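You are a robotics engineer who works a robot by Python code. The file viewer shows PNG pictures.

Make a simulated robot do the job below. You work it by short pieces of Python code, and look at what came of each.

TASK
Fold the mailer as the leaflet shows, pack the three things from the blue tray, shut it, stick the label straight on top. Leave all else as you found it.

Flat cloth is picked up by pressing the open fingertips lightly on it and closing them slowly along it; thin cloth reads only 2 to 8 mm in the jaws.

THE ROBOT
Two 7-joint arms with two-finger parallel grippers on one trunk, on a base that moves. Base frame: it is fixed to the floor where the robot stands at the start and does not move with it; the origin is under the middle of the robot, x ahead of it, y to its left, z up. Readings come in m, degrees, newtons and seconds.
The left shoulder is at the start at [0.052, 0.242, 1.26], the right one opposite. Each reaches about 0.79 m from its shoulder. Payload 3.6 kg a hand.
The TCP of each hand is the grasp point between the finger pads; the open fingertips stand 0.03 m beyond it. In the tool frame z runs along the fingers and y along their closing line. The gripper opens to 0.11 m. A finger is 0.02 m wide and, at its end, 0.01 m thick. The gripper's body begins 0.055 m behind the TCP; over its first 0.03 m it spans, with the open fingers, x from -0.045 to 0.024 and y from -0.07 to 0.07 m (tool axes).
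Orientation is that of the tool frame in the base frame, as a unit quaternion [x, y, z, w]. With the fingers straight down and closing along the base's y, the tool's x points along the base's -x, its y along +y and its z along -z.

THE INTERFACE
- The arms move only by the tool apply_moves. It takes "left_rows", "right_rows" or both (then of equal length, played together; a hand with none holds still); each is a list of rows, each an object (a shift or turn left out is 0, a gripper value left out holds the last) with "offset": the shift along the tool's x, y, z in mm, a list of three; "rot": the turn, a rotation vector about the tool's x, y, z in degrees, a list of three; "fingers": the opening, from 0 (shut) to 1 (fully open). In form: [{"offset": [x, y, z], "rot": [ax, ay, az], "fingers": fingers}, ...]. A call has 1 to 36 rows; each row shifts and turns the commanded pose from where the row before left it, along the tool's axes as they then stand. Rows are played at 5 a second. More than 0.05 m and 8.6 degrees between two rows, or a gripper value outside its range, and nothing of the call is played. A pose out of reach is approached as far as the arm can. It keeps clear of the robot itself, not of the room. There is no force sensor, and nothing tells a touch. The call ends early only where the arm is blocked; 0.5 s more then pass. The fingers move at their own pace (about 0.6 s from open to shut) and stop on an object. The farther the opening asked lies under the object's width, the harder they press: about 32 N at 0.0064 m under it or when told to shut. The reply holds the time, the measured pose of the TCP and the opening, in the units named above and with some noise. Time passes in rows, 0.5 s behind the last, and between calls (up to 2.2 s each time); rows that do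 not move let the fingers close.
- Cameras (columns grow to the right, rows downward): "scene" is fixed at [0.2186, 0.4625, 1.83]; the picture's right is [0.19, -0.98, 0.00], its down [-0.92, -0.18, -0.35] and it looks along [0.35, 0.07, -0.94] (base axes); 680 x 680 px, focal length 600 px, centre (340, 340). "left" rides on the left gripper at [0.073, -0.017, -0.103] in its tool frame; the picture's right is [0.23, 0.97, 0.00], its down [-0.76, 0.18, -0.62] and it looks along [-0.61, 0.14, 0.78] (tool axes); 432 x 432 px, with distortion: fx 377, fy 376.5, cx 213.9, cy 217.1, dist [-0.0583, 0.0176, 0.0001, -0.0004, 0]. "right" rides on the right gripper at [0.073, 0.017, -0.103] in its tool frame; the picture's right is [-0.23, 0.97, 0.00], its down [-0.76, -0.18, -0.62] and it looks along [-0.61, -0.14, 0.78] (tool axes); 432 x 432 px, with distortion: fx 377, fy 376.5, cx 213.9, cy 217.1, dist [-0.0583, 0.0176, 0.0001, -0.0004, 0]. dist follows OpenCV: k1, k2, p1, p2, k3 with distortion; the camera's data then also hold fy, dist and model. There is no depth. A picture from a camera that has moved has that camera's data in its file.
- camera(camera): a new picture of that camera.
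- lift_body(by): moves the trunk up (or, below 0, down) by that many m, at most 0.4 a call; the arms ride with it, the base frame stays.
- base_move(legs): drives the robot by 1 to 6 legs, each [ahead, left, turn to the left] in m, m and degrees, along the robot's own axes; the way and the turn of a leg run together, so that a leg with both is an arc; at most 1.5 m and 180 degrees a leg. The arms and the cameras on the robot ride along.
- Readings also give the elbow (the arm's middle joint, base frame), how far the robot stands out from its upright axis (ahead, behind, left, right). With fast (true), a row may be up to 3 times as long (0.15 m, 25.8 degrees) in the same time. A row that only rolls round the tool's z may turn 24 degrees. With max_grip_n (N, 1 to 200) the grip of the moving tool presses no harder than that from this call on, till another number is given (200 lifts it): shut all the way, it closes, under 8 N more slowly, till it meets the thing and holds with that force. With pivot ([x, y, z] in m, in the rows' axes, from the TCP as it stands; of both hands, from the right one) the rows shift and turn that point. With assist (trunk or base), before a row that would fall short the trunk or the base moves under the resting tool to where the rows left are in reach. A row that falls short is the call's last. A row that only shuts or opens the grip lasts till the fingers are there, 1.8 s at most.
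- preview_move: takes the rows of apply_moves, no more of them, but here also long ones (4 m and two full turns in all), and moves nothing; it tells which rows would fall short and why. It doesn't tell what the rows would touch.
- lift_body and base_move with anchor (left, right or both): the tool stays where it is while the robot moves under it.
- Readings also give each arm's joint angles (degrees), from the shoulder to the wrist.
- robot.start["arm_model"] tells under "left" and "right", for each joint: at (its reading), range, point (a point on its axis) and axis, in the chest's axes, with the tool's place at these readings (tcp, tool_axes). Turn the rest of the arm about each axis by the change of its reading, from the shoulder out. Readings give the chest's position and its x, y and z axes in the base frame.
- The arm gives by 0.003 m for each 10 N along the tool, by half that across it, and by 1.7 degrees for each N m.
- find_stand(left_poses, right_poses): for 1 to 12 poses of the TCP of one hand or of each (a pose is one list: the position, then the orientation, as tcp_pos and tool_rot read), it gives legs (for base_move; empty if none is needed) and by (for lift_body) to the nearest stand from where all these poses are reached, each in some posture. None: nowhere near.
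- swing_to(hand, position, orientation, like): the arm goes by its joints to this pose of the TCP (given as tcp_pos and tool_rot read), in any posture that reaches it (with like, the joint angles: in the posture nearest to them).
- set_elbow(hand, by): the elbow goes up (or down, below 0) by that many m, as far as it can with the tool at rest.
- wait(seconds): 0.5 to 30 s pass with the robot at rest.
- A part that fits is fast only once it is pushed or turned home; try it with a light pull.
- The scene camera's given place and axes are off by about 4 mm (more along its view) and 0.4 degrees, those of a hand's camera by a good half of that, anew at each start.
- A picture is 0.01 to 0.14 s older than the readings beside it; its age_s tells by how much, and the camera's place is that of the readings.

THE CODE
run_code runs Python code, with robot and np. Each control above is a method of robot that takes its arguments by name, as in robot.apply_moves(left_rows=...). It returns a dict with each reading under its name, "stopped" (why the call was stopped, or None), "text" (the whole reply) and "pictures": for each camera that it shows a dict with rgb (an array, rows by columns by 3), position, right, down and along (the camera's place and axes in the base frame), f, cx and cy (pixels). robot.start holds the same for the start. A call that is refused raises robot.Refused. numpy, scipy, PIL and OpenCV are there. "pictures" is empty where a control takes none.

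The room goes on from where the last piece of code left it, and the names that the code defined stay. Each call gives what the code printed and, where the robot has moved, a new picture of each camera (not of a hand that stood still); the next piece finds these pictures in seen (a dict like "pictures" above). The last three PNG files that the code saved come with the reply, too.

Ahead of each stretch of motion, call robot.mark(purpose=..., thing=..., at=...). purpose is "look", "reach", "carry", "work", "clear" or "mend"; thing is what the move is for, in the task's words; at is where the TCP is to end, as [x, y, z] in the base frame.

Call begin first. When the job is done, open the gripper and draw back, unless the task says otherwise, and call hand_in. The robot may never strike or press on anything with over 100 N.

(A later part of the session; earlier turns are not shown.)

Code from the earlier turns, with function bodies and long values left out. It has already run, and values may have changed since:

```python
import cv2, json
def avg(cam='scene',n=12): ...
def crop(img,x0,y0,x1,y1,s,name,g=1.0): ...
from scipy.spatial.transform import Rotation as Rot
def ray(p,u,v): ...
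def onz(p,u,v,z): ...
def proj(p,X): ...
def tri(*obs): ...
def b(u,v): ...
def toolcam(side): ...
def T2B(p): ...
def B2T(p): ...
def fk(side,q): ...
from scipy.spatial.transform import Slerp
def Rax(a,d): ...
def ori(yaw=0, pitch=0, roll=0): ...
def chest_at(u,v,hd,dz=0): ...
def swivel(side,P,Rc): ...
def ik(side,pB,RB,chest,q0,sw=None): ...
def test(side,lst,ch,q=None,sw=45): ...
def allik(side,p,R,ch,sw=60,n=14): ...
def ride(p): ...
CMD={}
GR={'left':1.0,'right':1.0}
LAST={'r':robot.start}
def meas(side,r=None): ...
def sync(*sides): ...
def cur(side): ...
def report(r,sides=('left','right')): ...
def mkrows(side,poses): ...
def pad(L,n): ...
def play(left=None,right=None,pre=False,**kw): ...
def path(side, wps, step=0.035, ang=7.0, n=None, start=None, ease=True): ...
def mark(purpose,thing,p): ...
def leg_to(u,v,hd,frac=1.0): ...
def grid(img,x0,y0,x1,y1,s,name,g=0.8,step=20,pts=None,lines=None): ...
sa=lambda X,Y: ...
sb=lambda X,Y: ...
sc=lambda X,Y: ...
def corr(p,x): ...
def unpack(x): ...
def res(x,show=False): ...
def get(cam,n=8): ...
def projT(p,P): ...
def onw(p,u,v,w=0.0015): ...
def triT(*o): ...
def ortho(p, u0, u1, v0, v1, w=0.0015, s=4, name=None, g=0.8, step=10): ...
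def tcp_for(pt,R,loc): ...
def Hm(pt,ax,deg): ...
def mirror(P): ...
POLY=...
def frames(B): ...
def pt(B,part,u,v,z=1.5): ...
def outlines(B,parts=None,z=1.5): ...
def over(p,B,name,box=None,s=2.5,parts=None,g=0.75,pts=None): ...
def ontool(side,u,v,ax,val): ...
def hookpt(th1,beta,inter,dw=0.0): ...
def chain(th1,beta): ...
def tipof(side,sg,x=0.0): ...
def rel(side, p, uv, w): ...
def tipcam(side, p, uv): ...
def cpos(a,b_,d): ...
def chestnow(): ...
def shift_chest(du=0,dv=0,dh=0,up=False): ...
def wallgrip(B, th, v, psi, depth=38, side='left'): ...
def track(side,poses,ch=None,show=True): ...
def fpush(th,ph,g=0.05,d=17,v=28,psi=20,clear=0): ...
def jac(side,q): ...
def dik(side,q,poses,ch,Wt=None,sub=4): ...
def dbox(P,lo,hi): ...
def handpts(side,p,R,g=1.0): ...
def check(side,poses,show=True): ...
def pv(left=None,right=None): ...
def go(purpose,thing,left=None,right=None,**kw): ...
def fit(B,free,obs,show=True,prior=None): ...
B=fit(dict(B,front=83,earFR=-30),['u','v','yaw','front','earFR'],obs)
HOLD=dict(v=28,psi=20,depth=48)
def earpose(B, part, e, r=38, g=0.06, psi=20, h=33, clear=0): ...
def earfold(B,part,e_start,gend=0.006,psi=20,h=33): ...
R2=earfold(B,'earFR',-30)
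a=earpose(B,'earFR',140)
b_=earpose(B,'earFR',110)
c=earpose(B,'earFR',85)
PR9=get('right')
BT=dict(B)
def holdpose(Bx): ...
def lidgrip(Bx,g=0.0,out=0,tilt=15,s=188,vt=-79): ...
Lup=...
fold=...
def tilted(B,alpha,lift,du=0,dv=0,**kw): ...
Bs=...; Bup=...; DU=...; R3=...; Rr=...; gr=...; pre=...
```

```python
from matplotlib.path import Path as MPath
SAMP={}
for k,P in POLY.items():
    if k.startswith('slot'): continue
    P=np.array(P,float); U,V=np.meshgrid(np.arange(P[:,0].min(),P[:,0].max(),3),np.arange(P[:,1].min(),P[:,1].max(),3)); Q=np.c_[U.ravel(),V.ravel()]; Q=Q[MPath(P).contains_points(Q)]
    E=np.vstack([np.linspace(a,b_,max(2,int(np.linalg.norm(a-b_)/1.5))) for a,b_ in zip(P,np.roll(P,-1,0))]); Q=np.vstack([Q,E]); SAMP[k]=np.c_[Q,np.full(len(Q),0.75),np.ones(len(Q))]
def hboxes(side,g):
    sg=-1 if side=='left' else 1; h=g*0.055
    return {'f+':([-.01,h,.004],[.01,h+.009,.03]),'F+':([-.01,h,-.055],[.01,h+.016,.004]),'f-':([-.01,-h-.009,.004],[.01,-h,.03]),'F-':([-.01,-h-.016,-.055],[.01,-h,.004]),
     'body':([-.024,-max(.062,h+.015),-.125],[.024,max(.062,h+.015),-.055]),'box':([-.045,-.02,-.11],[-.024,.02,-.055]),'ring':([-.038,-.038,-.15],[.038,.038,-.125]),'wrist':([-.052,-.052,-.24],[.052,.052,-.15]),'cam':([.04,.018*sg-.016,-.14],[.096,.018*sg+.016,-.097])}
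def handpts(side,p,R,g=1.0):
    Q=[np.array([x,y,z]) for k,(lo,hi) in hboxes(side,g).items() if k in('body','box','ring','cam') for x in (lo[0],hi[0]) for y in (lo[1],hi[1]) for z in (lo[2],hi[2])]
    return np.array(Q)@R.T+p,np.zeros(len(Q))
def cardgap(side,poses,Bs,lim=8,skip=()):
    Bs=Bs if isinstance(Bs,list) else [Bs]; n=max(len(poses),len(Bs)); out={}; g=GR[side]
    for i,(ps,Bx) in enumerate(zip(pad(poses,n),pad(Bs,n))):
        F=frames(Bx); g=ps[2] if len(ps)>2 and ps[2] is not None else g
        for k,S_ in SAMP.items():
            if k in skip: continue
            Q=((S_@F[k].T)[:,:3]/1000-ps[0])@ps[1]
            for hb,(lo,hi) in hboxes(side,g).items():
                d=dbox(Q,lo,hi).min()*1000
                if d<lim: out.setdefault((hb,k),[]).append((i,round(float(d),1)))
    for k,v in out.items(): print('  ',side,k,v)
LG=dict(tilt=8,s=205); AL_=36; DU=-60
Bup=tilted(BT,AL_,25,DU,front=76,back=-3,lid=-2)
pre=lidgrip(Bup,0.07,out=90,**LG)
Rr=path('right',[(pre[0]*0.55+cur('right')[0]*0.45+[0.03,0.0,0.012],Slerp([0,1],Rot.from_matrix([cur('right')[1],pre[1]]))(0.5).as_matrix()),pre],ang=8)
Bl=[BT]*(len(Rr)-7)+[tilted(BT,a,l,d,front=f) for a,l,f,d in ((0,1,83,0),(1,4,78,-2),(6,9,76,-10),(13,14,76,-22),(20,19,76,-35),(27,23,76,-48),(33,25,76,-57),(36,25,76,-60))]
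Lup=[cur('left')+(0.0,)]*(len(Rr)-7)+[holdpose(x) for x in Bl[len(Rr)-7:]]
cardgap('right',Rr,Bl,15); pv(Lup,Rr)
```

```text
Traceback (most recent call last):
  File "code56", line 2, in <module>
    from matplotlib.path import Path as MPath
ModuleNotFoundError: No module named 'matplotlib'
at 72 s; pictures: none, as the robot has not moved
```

```python
SAMP={}
for k,P in POLY.items():
    if k.startswith('slot'): continue
    P=np.array(P,float); U,V=np.meshgrid(np.arange(P[:,0].min(),P[:,0].max(),3),np.arange(P[:,1].min(),P[:,1].max(),3)); Q=np.c_[U.ravel(),V.ravel()]
    Q=Q[[cv2.pointPolygonTest(P.astype(np.float32),(float(a),float(b_)),False)>0 for a,b_ in Q]].reshape(-1,2)
    E=np.vstack([np.linspace(a,b_,max(2,int(np.linalg.norm(a-b_)/1.5))) for a,b_ in zip(P,np.roll(P,-1,0))]); Q=np.vstack([Q,E]); SAMP[k]=np.c_[Q,np.full(len(Q),0.75),np.ones(len(Q))]
def hboxes(side,g):
    sg=-1 if side=='left' else 1; h=g*0.055
    return {'f+':([-.01,h,.004],[.01,h+.009,.03]),'F+':([-.01,h,-.055],[.01,h+.016,.004]),'f-':([-.01,-h-.009,.004],[.01,-h,.03]),'F-':([-.01,-h-.016,-.055],[.01,-h,.004]),
     'body':([-.024,-max(.062,h+.015),-.125],[.024,max(.062,h+.015),-.055]),'box':([-.045,-.02,-.11],[-.024,.02,-.055]),'ring':([-.038,-.038,-.15],[.038,.038,-.125]),'wrist':([-.052,-.052,-.24],[.052,.052,-.15]),'cam':([.04,.018*sg-.016,-.14],[.096,.018*sg+.016,-.097])}
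def handpts(side,p,R,g=1.0):
    Q=[np.array([x,y,z]) for k,(lo,hi) in hboxes(side,g).items() if k in('body','box','ring','cam') for x in (lo[0],hi[0]) for y in (lo[1],hi[1]) for z in (lo[2],hi[2])]
    return np.array(Q)@R.T+p,np.zeros(len(Q))
def cardgap(side,poses,Bs,lim=8,skip=()):
    Bs=Bs if isinstance(Bs,list) else [Bs]; n=max(len(poses),len(Bs)); out={}; g=GR[side]
    for i,(ps,Bx) in enumerate(zip(pad(poses,n),pad(Bs,n))):
        F=frames(Bx); g=ps[2] if len(ps)>2 and ps[2] is not None else g
        for k,S_ in SAMP.items():
            if k in skip: continue
            Q=((S_@F[k].T)[:,:3]/1000-ps[0])@ps[1]
            for hb,(lo,hi) in hboxes(side,g).items():
                d=dbox(Q,lo,hi).min()*1000
                if d<lim: out.setdefault((hb,k),[]).append((i,round(float(d),1)))
    for k,v in out.items(): print('  ',side,k,v)
LG=dict(tilt=8,s=205); AL_=36; DU=-60
Bup=tilted(BT,AL_,25,DU,front=76,back=-3,lid=-2)
pre=lidgrip(Bup,0.07,out=90,**LG)
Rr=path('right',[(pre[0]*0.55+cur('right')[0]*0.45+[0.03,0.0,0.012],Slerp([0,1],Rot.from_matrix([cur('right')[1],pre[1]]))(0.5).as_matrix()),pre],ang=8)
Bl=[BT]*(len(Rr)-7)+[tilted(BT,a,l,d,front=f) for a,l,f,d in ((0,1,83,0),(1,4,78,-2),(6,9,76,-10),(13,14,76,-22),(20,19,76,-35),(27,23,76,-48),(33,25,76,-57),(36,25,76,-60))]
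Lup=[cur('left')+(0.0,)]*(len(Rr)-7)+[holdpose(x) for x in Bl[len(Rr)-7:]]
cardgap('right',Rr,Bl,15); pv(Lup,Rr)
```

```text
right ('f+', 'wingR') [(16, 13.3)]
left {'Lwall': (0.055, 14, 5)} q min [ 21  28 -71  86  60 -91 -77] max [ 57  55 -56 118 101 -31 -48] end elbow [-0.64  0.17  0.24]
right {'post': (0.055, 13, 5), 'leaf2': (0.059, 17, 10), 'leaf3': (0.043, 15, 42), 'leaf4': (0.057, 17, 41)} q min [  32   34  -62  101  -17 -113  -66] max [ 39  67 -54 135  73  36  54] end elbow [-0.06 -0.64  0.29]
19 rows: every row is in reach
at 72 s; pictures: scene
```

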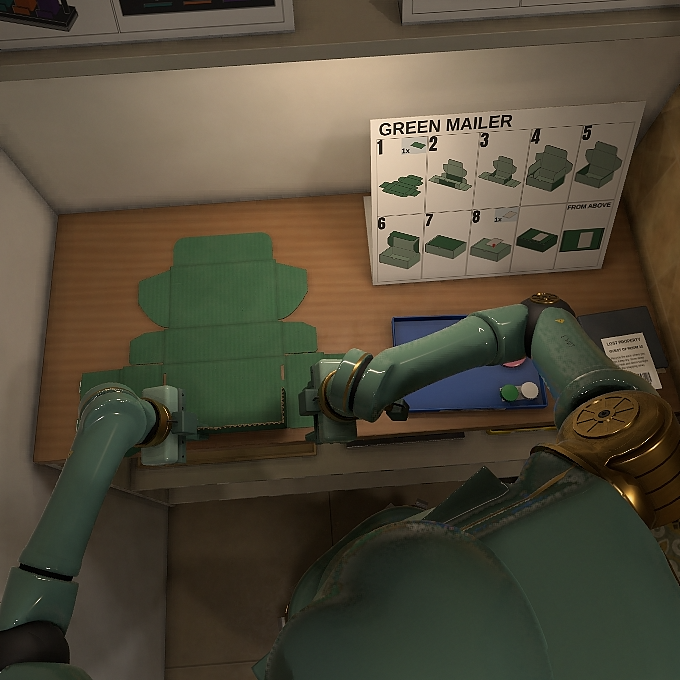

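```python
r=go('reach','mailer lid',left=Lup,right=Rr)
PR9=get('right'); PS9=get('scene'); PL9=get('left'); over(PR9,Bup,'b.png',s=3,box=(0,0,432,300)); over(PS9,Bup,'a.png',s=3,box=(20,200,400,540))
```

```text
left {'Lwall': (0.055, 14, 5)} q min [ 21  28 -71  86  60 -91 -77] max [ 57  55 -56 118 101 -31 -48] end elbow [-0.64  0.17  0.24]
right {'post': (0.055, 13, 5), 'leaf2': (0.059, 17, 10), 'leaf3': (0.043, 15, 42), 'leaf4': (0.057, 17, 41)} q min [  32   34  -62  101  -17 -113  -66] max [ 39  67 -54 135  73  36  54] end elbow [-0.06 -0.64  0.29]
19 rows: every row is in reach
t 76.8 stopped: None
  left tcp [-0.2333  0.0294  0.0539] err mm [-1.2  0.1 -0. ] deg [-0.  -0.   0.1] w 0.0027 elbow [-0.638  0.172  0.243] q [ 21  55 -56 118  59 -31 -76]
  right tcp [ 0.041  -0.2079  0.1829] err mm [-0.5 -2.1 -0.2] deg [0.1 0.1 0.2] w 0.0697 elbow [-0.061 -0.638  0.291] q [ 32  63 -54 101 -17  37 -67]
at 77 s; pictures: scene, right, left, b.png, a.png
```

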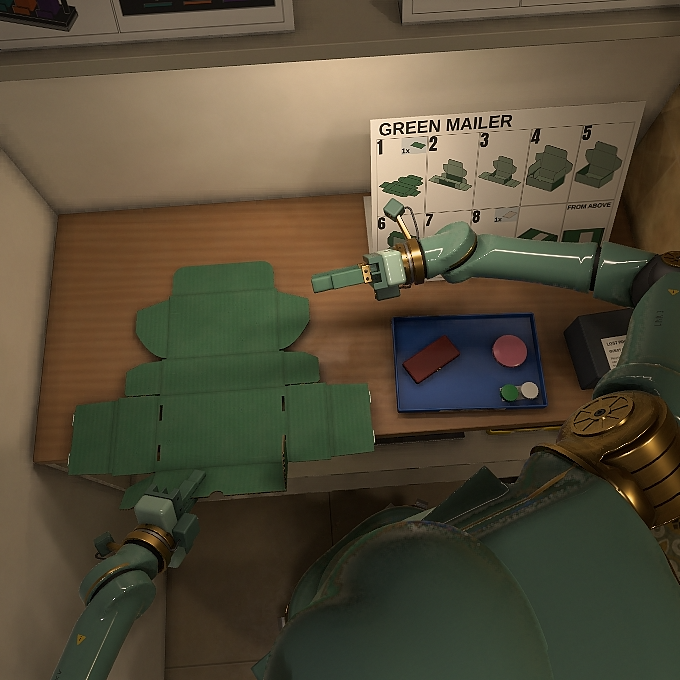

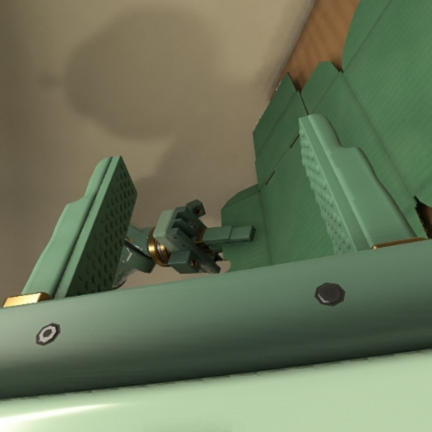

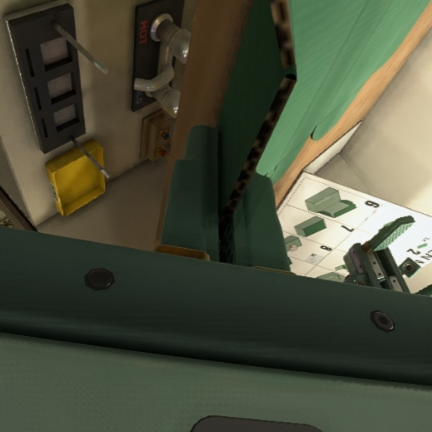

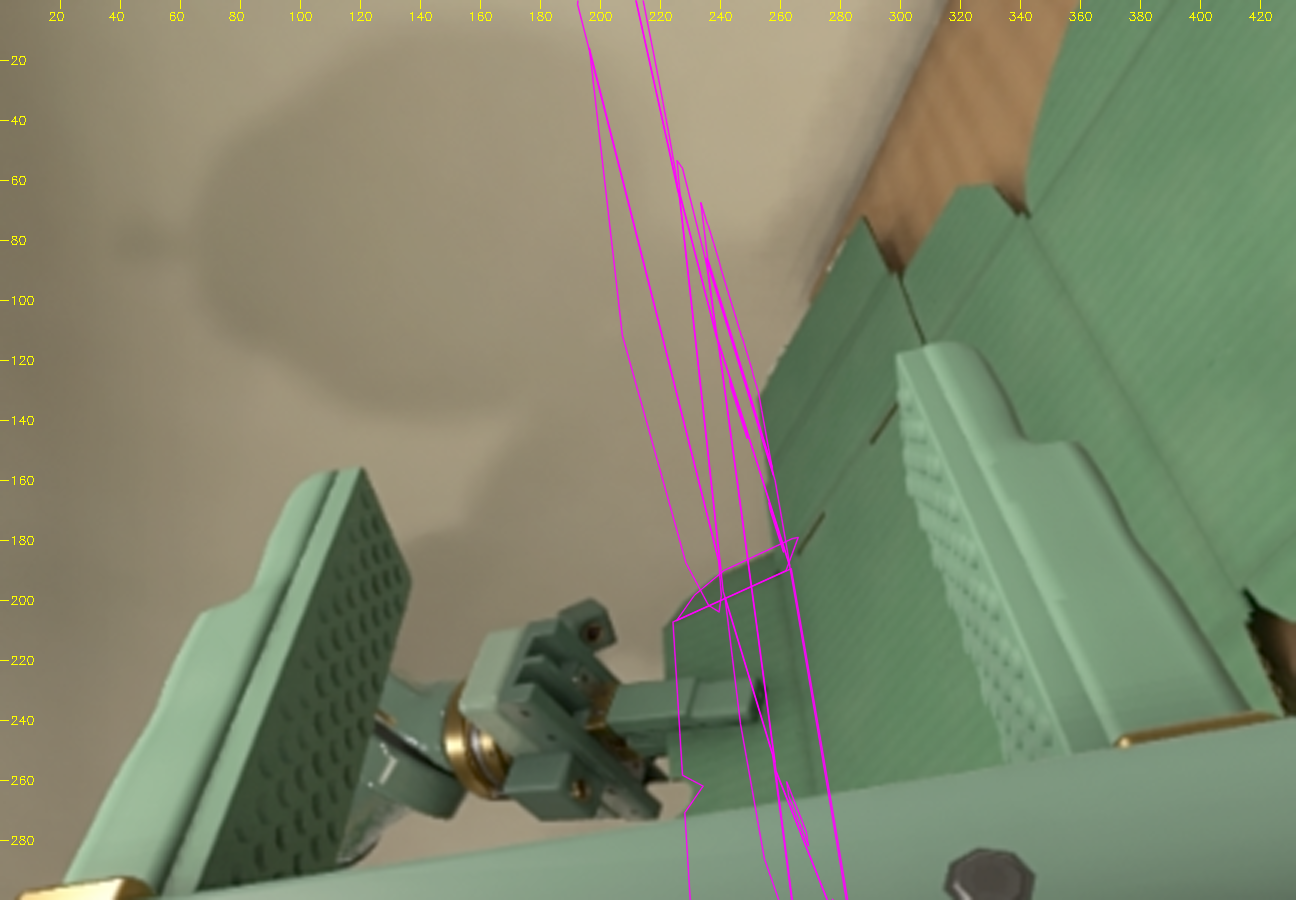

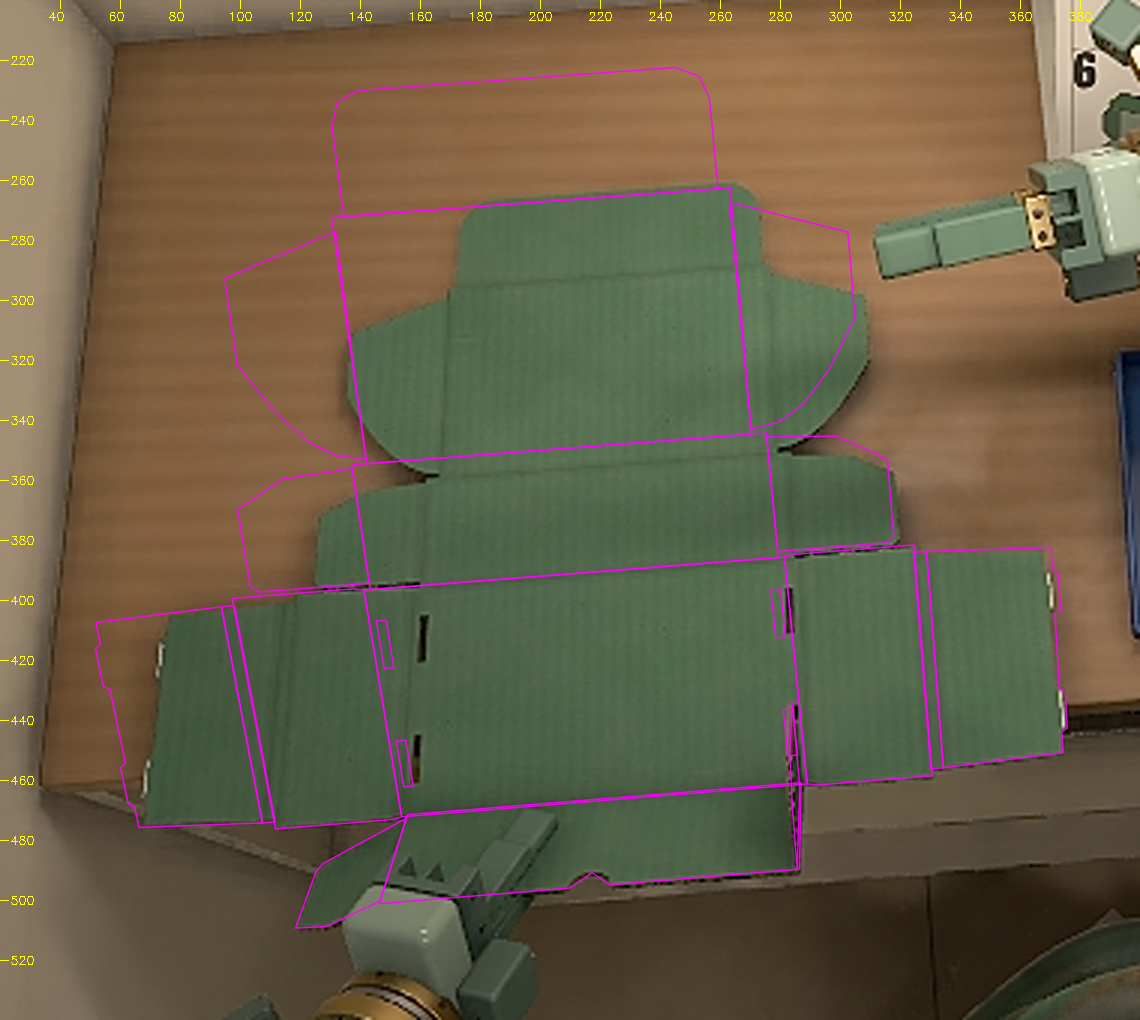

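```python
p,R=cur('left')
L=path('left',[(p+[0,0,-0.051],R,0.0)],step=0.014)
r=go('work','mailer',left=L)
PR9=get('right'); PS9=get('scene'); PL9=get('left')
Bup=tilted(BT,37,-26,-60,front=77,back=-3,lid=-2)
over(PR9,Bup,'b.png',s=3,box=(0,0,432,300)); over(PS9,Bup,'a.png',s=3,box=(20,200,400,540))
```

```text
left {} q min [ 21  51 -61 108  59 -30 -86] max [ 21  55 -57 117  60 -23 -77] end elbow [-0.63  0.16  0.23]
6 rows: every row is in reach
t 78.3 stopped: None
  left tcp [-0.2317  0.0292  0.0046] err mm [ 0.3 -0.   1.7] deg [ 0.2 -0.4  0.2] w 0.0027 elbow [-0.631  0.163  0.228] q [ 20  51 -59 109  61 -24 -87]
  right tcp [ 0.0409 -0.2081  0.1829] err mm [-0.6 -2.3 -0.2] deg [0.2 0.1 0.2] w 0.0697 elbow [-0.061 -0.638  0.291] q [ 32  63 -54 101 -17  37 -67]
at 78 s; pictures: scene, left, b.png, a.png
```

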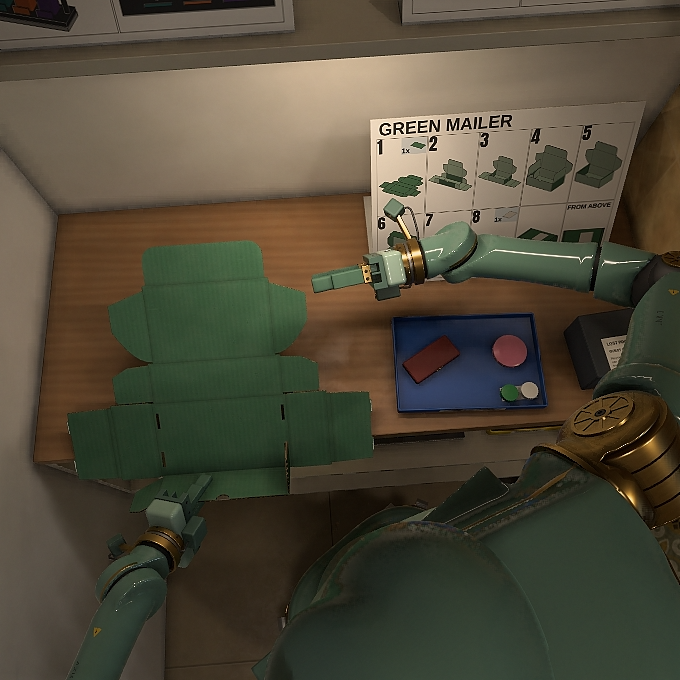

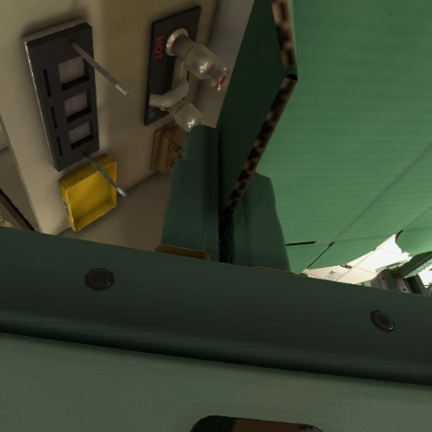

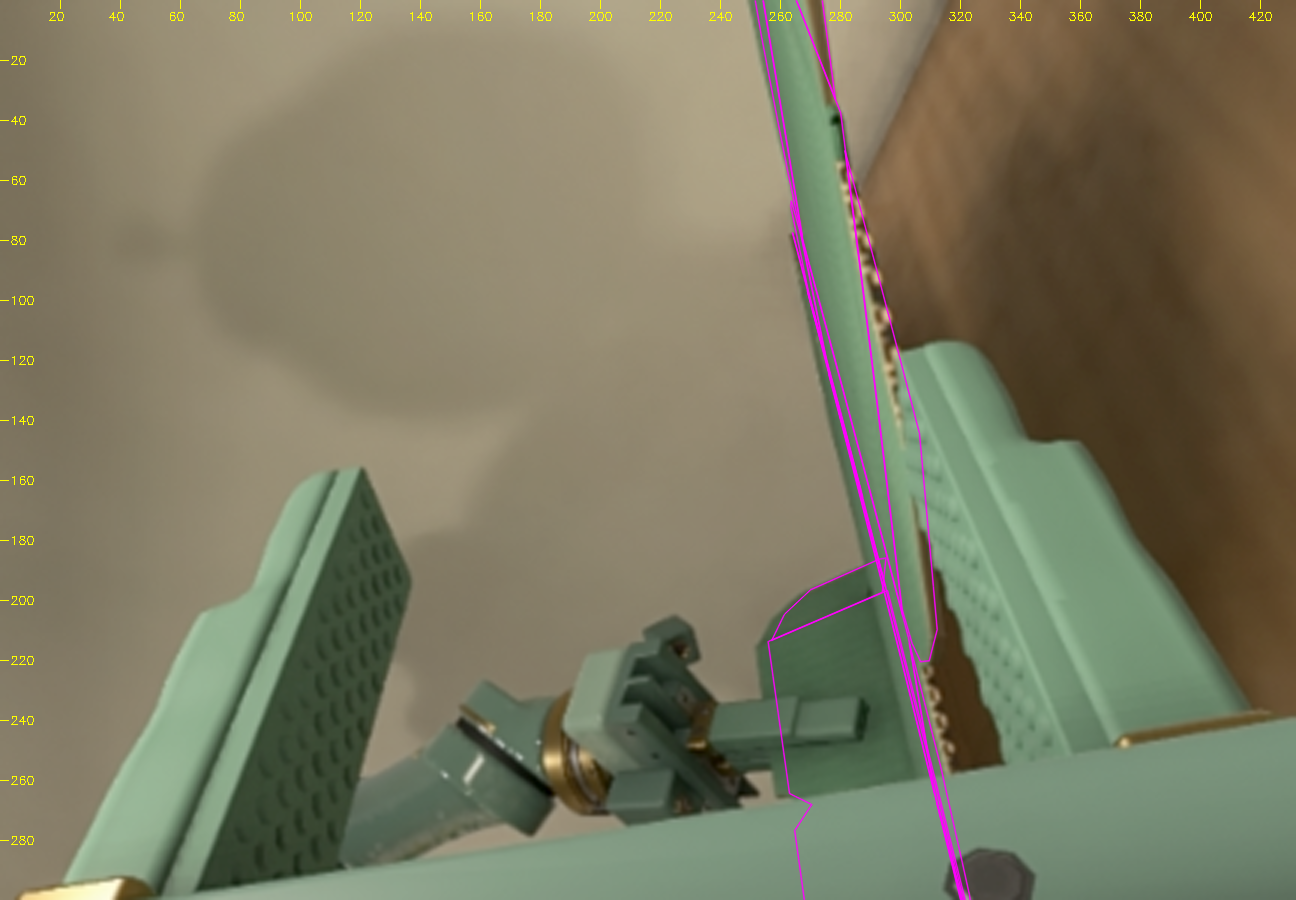

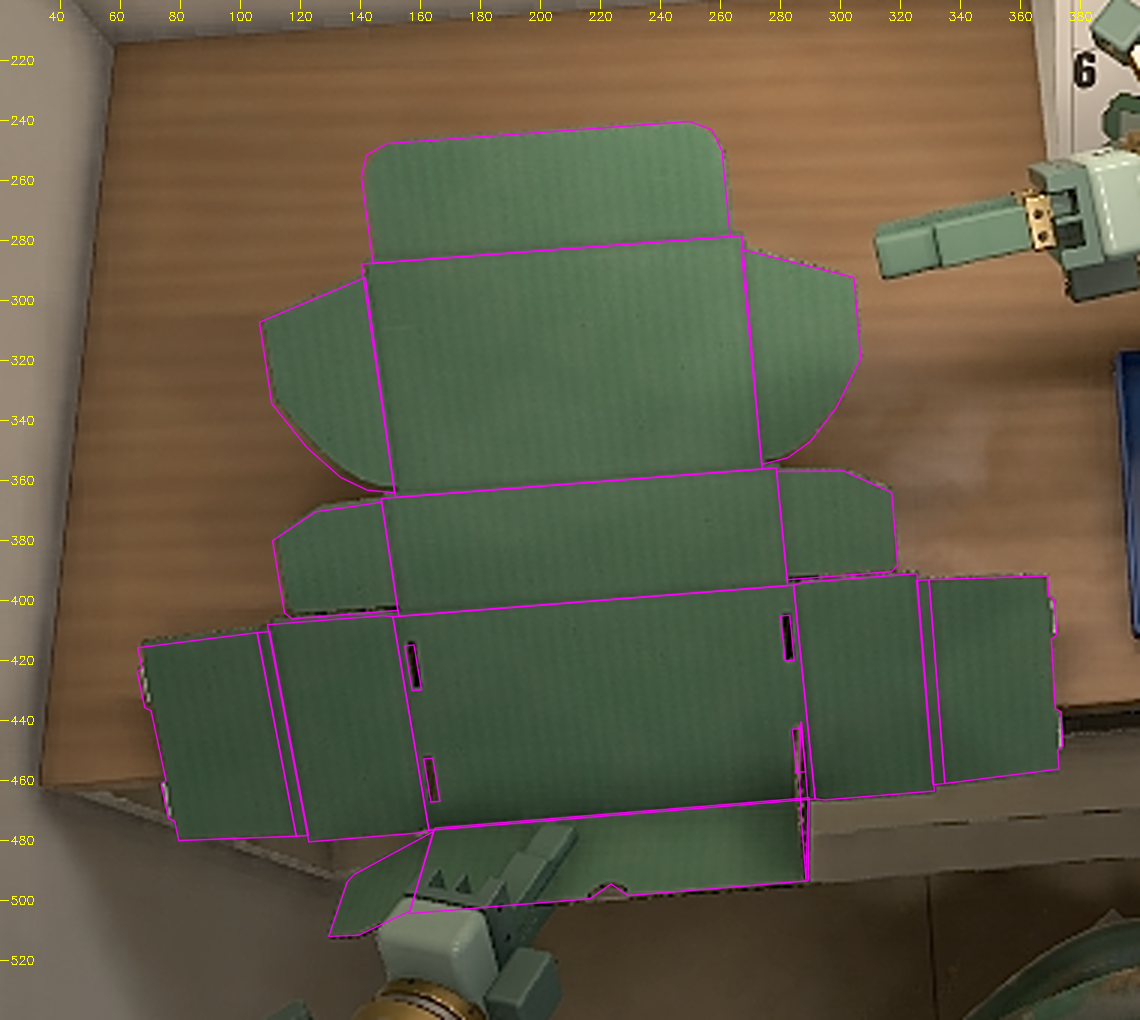

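```python
CMD['right']=(meas('right')[0],CMD['right'][1])
Bup=tilted(BT,37.3,-25.5,-59,front=77.3,back=-3,lid=-2)
a=lidgrip(Bup,0.06,out=88,**LG); gr=lidgrip(Bup,0.035,**LG)
Rr=path('right',[a,gr],step=0.03)+[(gr[0],gr[1],0.0)]
cardgap('right',Rr,Bup,6)
r=go('reach','mailer lid',right=Rr)
PR9=get('right'); PS9=get('scene'); over(PR9,Bup,'b.png',s=3,box=(0,0,432,300)); over(PS9,Bup,'a.png',s=4,box=(180,220,420,420))
```

```text
right ('f+', 'lid') [(6, 0.0)]
   right ('F+', 'lid') [(6, 5.6)]
   right ('f-', 'lid') [(6, 0.0)]
   right ('F-', 'lid') [(6, 5.6)]
   right ('f+', 'wingR') [(6, 0.0)]
   right ('F+', 'wingR') [(6, 0.0)]
   right ('f-', 'wingR') [(6, 0.0)]
   right ('F-', 'wingR') [(6, 0.0)]
right {'tray': (0.048, 3, 13), 'leaf1': (0.046, 3, 10), 'leaf2': (0.031, 2, 10), 'leaf3': (0.019, 1, 41), 'leaf4': (0.059, 0, 41)} q min [ 29  46 -61  89 -22  31 -73] max [ 38  62 -54  99 -18  40 -67] end elbow [-0.05 -0.56  0.24]
7 rows: every row is in reach
t 80.4 stopped: None
  left tcp [-0.2316  0.0291  0.0043] err mm [ 0.5 -0.2  1.4] deg [-0.1 -0.2 -0.1] w 0.0027 elbow [-0.63   0.163  0.224] q [ 20  51 -60 109  61 -24 -87]
  right tcp [ 0.0289 -0.1159  0.1312] err mm [ 1.   0.8 -0.1] deg [-0. -0. -0.] w 0.0023 elbow [-0.057 -0.558  0.237] q [ 38  46 -60  89 -24  31 -66]
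at 80 s; pictures: scene, right, b.png, a.png
```

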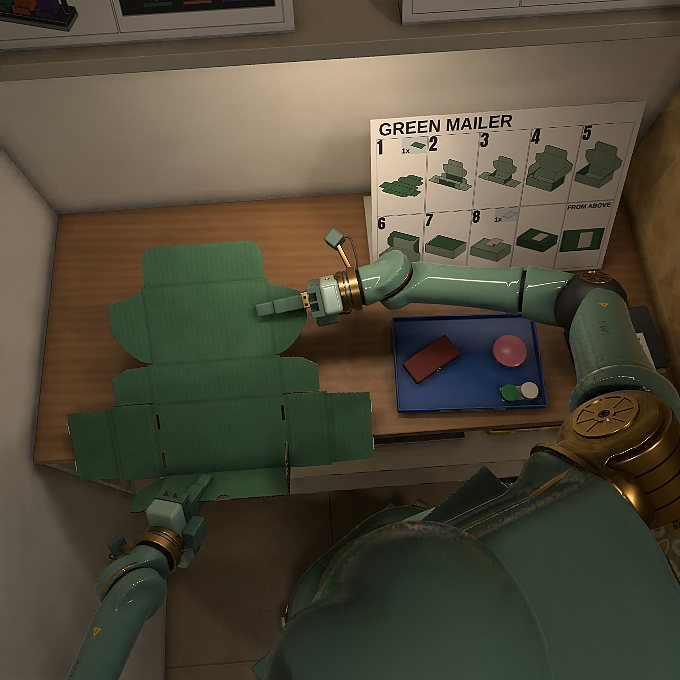

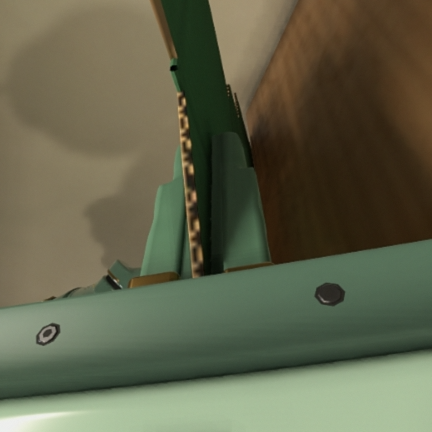

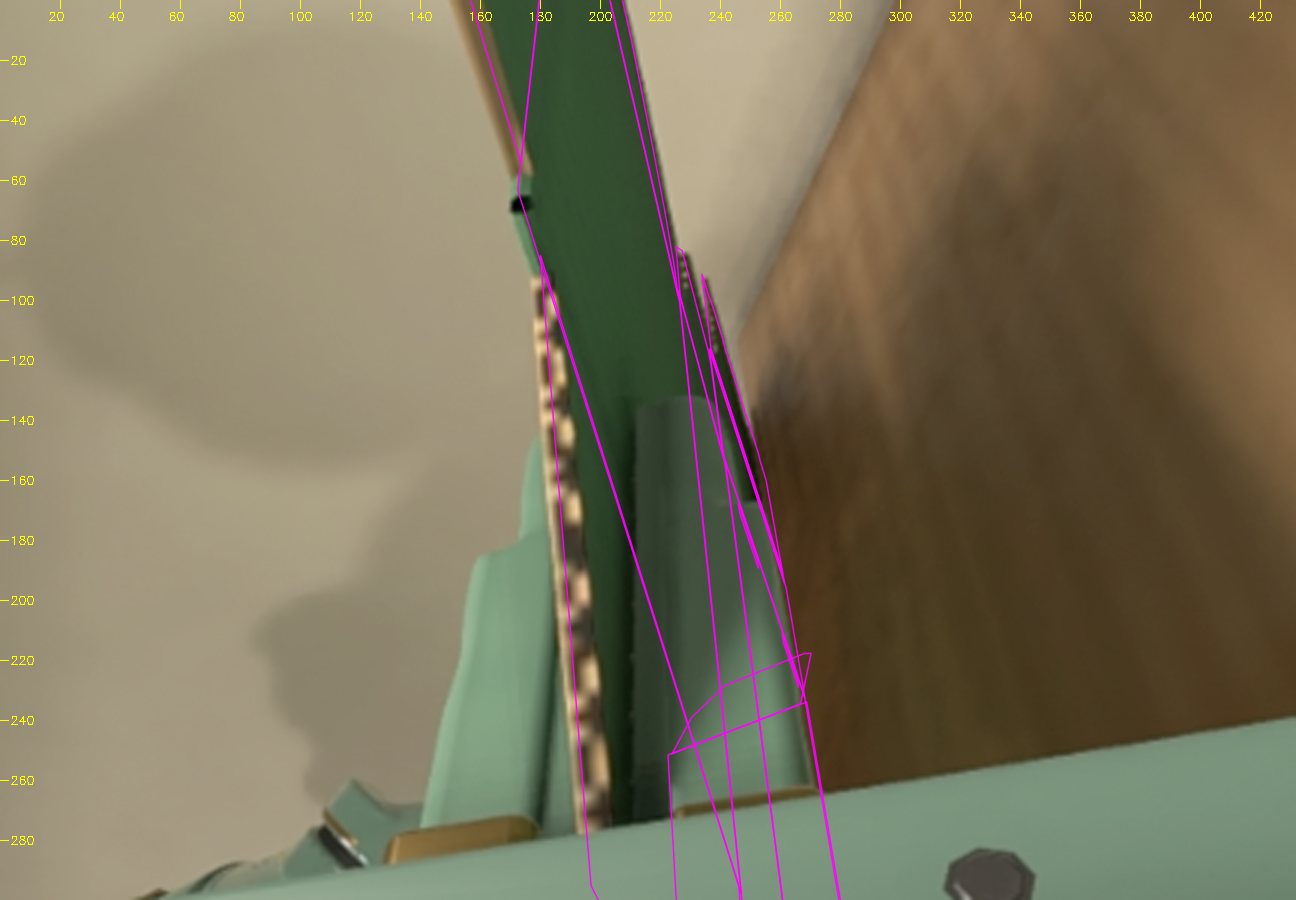

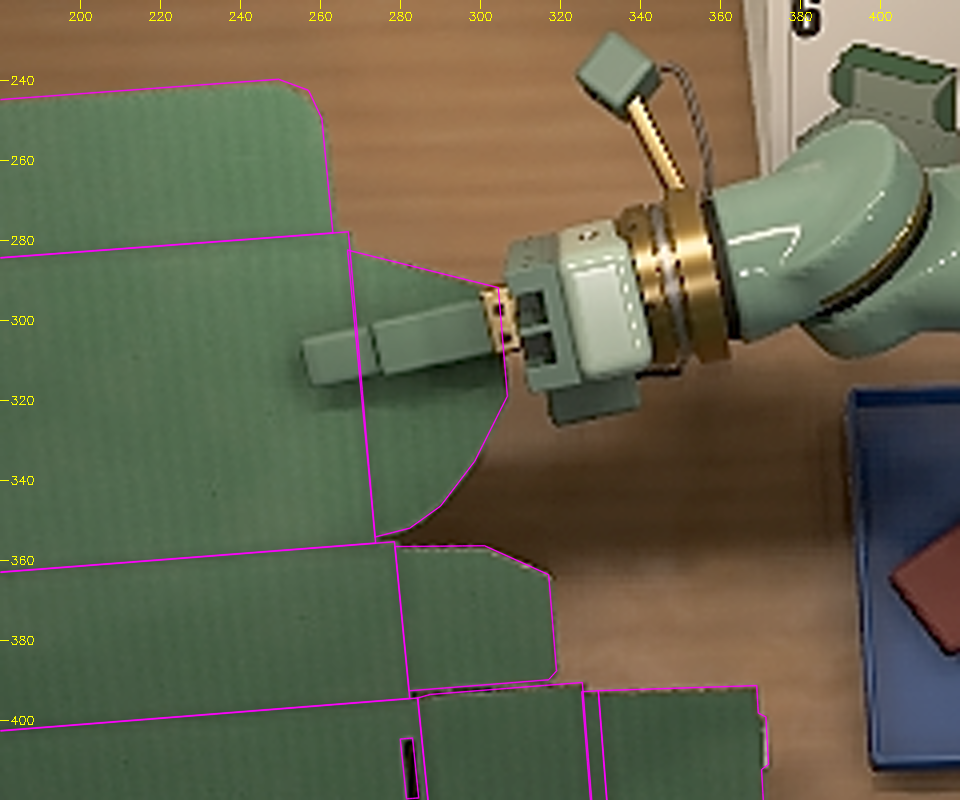

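```python
KF=[(37,-23.5,-59,40,2,-1),(36,-20,-58,40,10,0),(31,-12,-53,41,22,0),(25,-3,-45,43,35,0),(18,5,-35,46,49,0),(11,9,-22,49,63,0),(5,7,-9,52,76,0),(1,2,-1,54,87,0),(0,0,0,55,97,-2),(0,0,0,54,107,-5),(0,0,0,52,117,-9),(0,0,0,50,127,-14),(0,0,0,48,136,-19),(0,0,0,47,143,-23),(0,0,0,47,146,-25)]
Bs=[tilted(BT,a,l,d,front=wa+a,back=t,lid=b_) for a,l,d,wa,t,b_ in KF]
L=[holdpose(x) for x in Bs]; Rr=[lidgrip(x,**LG) for x in Bs]
print([round(np.degrees(Rot.from_matrix(a[1].T@b_[1]).magnitude()),1) for a,b_ in zip([cur('right')]+Rr[:-1],Rr)])
cardgap('left',L,Bs,20,skip=('front',)); cardgap('right',Rr,Bs,15,skip=('lid','wingR')); pv(L,Rr)
```

```text
[np.float64(5.7), np.float64(8.0), np.float64(7.0), np.float64(7.0), np.float64(7.0), np.float64(7.0), np.float64(7.0), np.float64(7.0), np.float64(7.0), np.float64(7.0), np.float64(6.0), np.float64(5.0), np.float64(4.0), np.float64(3.0), np.float64(1.0)]
   left ('f+', 'base') [(0, 14.1), (1, 14.1), (2, 14.1), (3, 14.1), (4, 14.1), (5, 14.1), (6, 14.1), (7, 14.1), (8, 14.1), (9, 14.1), (10, 14.1), (11, 14.1), (12, 14.1), (13, 14.1), (14, 14.1)]
   left ('f-', 'base') [(0, 14.1), (1, 14.1), (2, 14.1), (3, 14.1), (4, 14.1), (5, 14.1), (6, 14.1), (7, 14.1), (8, 14.1), (9, 14.1), (10, 14.1), (11, 14.1), (12, 14.1), (13, 14.1), (14, 14.1)]
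left {} q min [ 20  41 -61 104  61 -56 -86] max [ 37  51 -58 112  73 -25 -67] end elbow [-0.57  0.16  0.22]
right {'printer': (0.046, 14, 5), 'tray': (0.032, 14, 10), 'table': (0.059, 14, 12), 'leaf2': (0.051, 0, 10), 'leaf3': (0.059, 0, 41)} q min [  17   43  -60   94  -66   -7 -108] max [ 39  52 -55 114 -25  27 -67] end elbow [-0.12 -0.59  0.19]
15 rows: every row is in reach
at 80 s; pictures: scene
```

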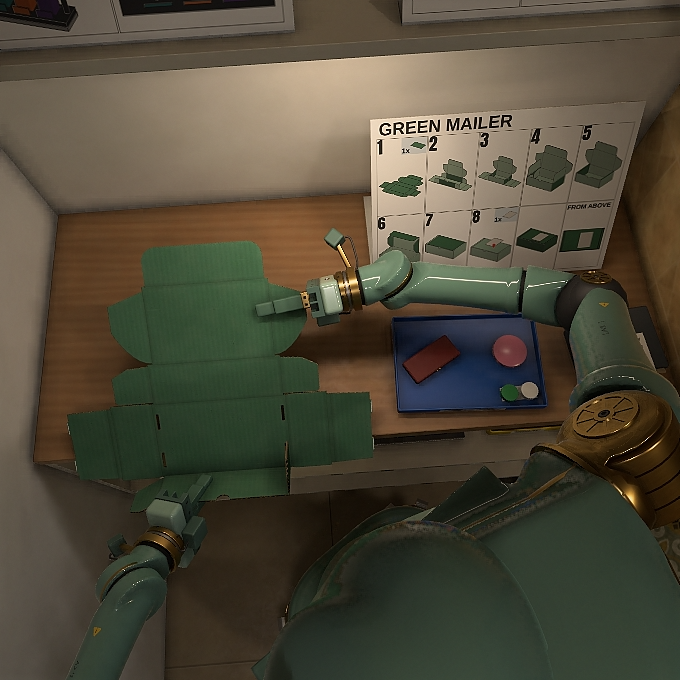

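```python
r=go('work','mailer back wall',left=L[:9],right=Rr[:9])
PS9=get('scene'); PR9=get('right'); over(PR9,Bs[8],'b.png',s=3,box=(0,0,432,300)); over(PS9,Bs[8],'a.png',s=3,box=(20,240,400,520))
```

```text
left {} q min [ 20  41 -61 104  61 -56 -86] max [ 37  51 -58 112  73 -25 -67] end elbow [-0.54  0.17  0.22]
right {'leaf2': (0.051, 0, 10), 'leaf3': (0.059, 0, 41)} q min [ 29  47 -60  94 -47   6 -95] max [ 39  52 -55 108 -25  27 -67] end elbow [-0.08 -0.58  0.23]
9 rows: every row is in reach
t 82.6 stopped: None
  left tcp [-0.169   0.0304  0.0408] err mm [-5.8  1.1  3.8] deg [1.2 0.8 0.4] w 0.0025 elbow [-0.545  0.172  0.225] q [ 38  42 -62 106  72 -58 -64]
  right tcp [-0.0247 -0.1164  0.147 ] err mm [-1.7  0.7  3.3] deg [ 1.1 -0.6 -0. ] w 0.0023 elbow [-0.082 -0.583  0.223] q [ 28  47 -54 107 -49   8 -96]
at 83 s; pictures: scene, right, left, b.png, a.png
```

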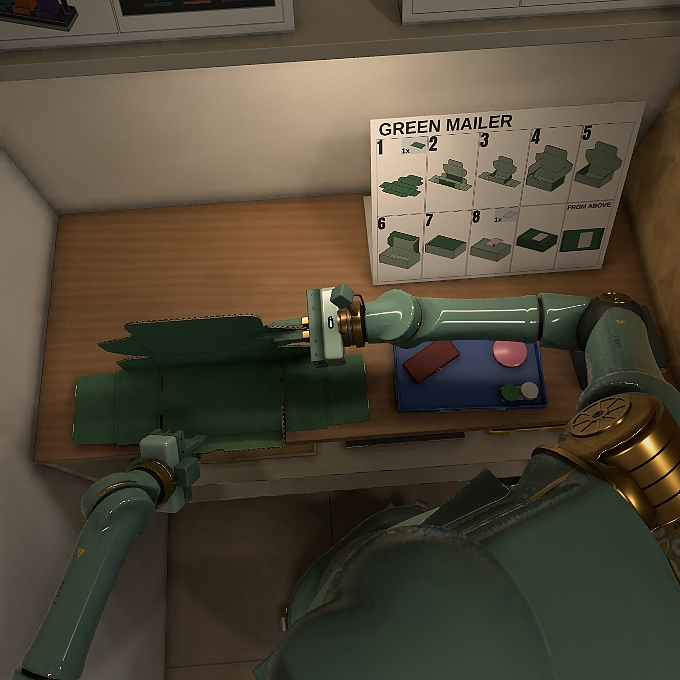

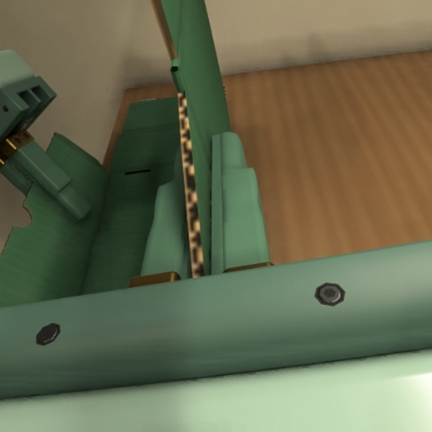

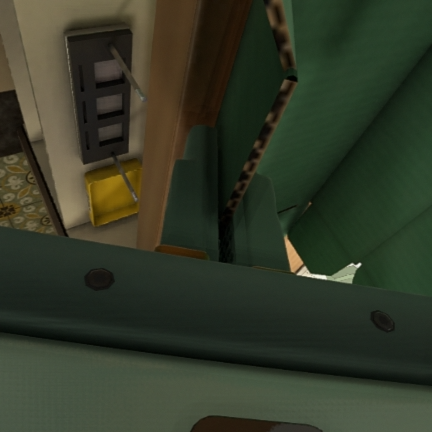

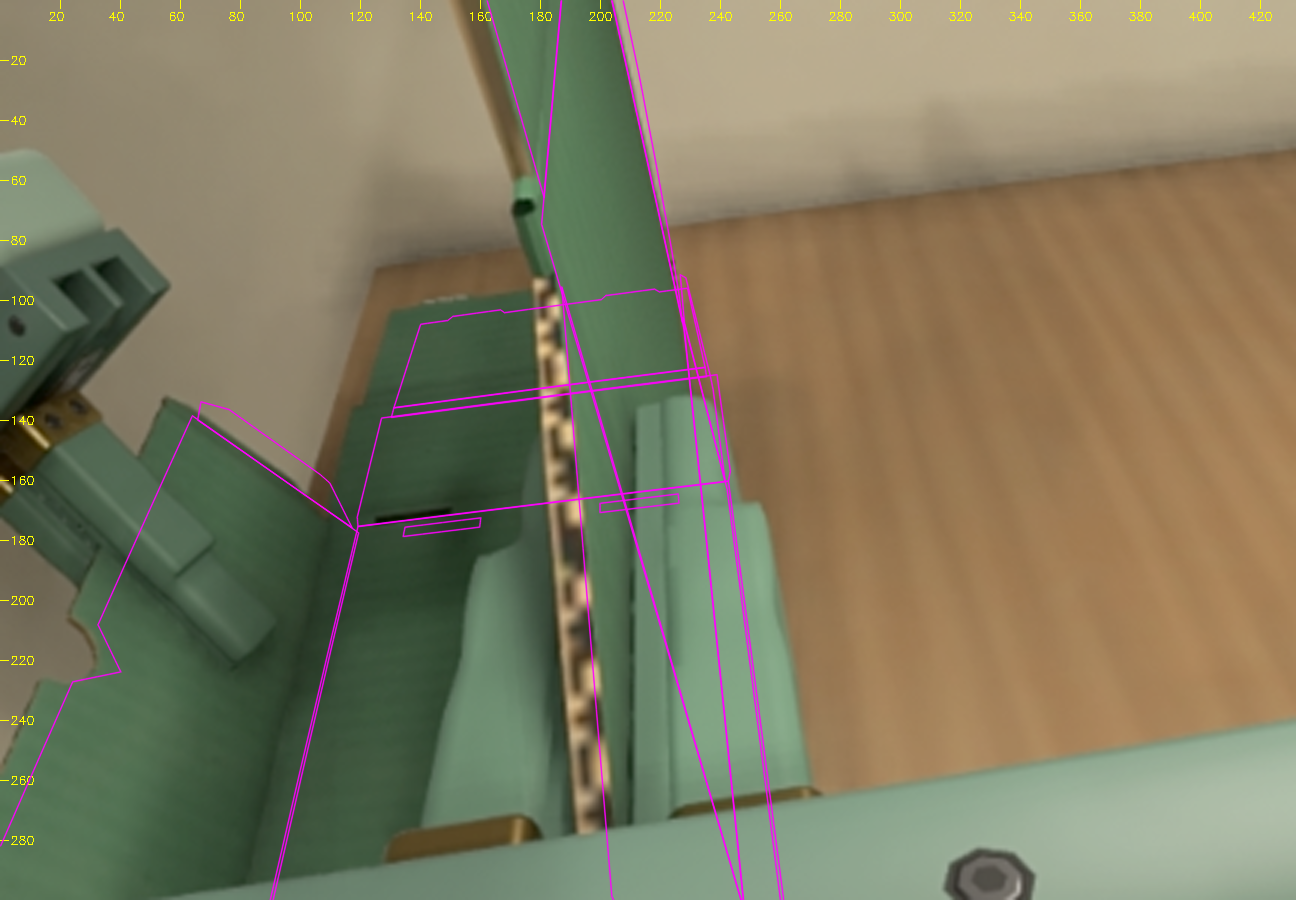

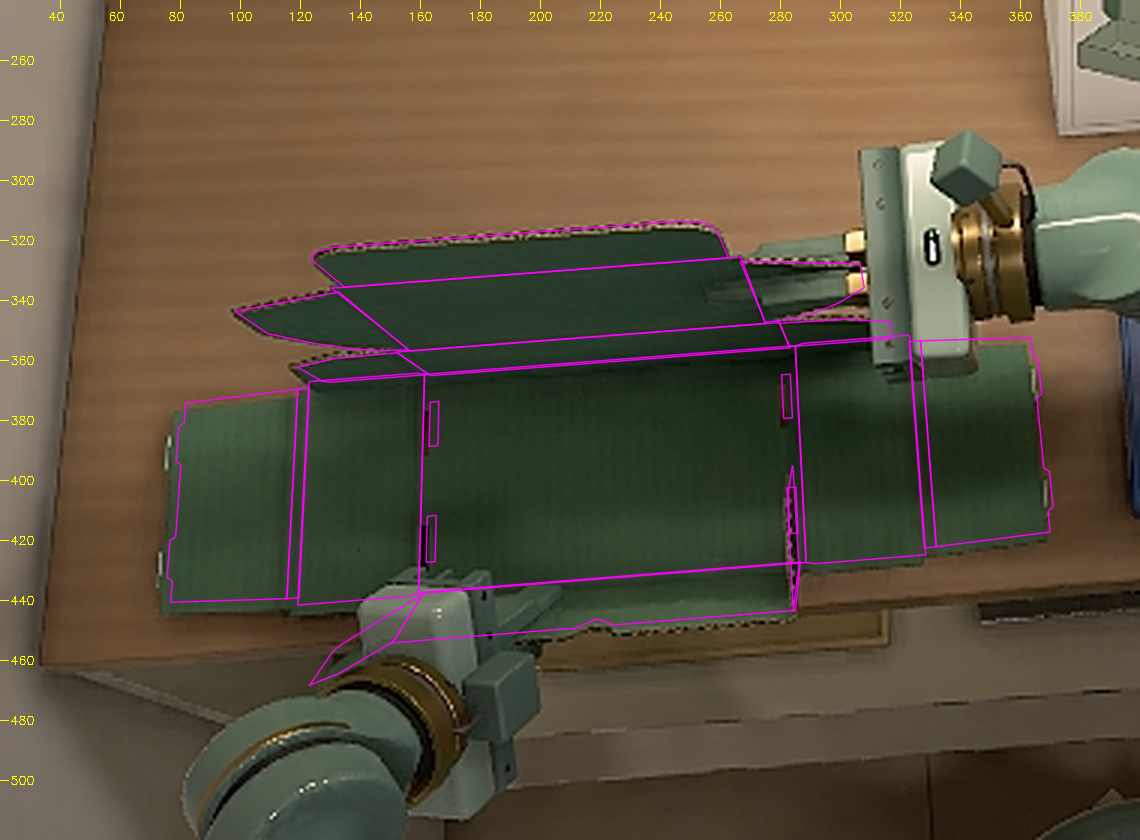

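```python
KF2=[(-3,8,0,58,101,-3),(-5.3,14,0,58,111,-5),(-5.3,14,0,57,121,-9),(-5.3,14,0,56,131,-14),(-5.3,14,0,55,140,-19),(-5.3,14,0,55,146,-23),(-5.3,14,0,55,148,-25)]
Bs2=[tilted(BT,a,l,d,front=wa+a,back=t,lid=b_) for a,l,d,wa,t,b_ in KF2]
print([pt(x,'base',64.2,0,0)[2] for x in Bs2])
L=[holdpose(x) for x in Bs2]; Rr=[lidgrip(x,**LG) for x in Bs2]
cardgap('left',L,Bs2,20,skip=('front','base')); cardgap('right',Rr,Bs2,15,skip=('lid','wingR'))
r=go('work','mailer back wall',left=L,right=Rr)
PS9=get('scene'); PR9=get('right'); PL9=get('left'); over(PL9,Bs2[-1],'b.png',s=3,box=(0,0,432,300)); over(PS9,Bs2[-1],'a.png',s=3,box=(20,240,400,520))
```

```text
[np.float64(8.109106734008087e-05), np.float64(0.0009428230482230555), np.float64(0.0009428230482230555), np.float64(0.0009428230482230555), np.float64(0.0009428230482230555), np.float64(0.0009428230482230555), np.float64(0.0009428230482230555)]
   right ('F-', 'earFR') [(5, 13.3), (6, 11.0)]
left {} q min [ 39  40 -62 104  74 -61 -65] max [ 41  41 -61 106  77 -58 -62] end elbow [-0.54  0.17  0.23]
right {'printer': (0.056, 6, 5), 'tray': (0.04, 6, 10)} q min [  21   44  -61  108  -63   -8 -105] max [ 29  48 -56 114 -49   6 -94] end elbow [-0.11 -0.59  0.2 ]
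7 rows: every row is in reach
t 84.3 stopped: None
  left tcp [-0.1641  0.0296  0.0508] err mm [-0.8  0.3 -0.2] deg [ 0.6  0.4 -0.2] w 0.0029 elbow [-0.54   0.173  0.231] q [ 39  42 -62 106  74 -58 -64]
  right tcp [-0.097  -0.1164  0.1179] err mm [0.8 1.  6.2] deg [ 0.5 -1.6 -0.3] w 0.003 elbow [-0.115 -0.59   0.196] q [  19   44  -58  114  -58   -7 -113]
at 85 s; pictures: scene, right, left, b.png, a.png
```

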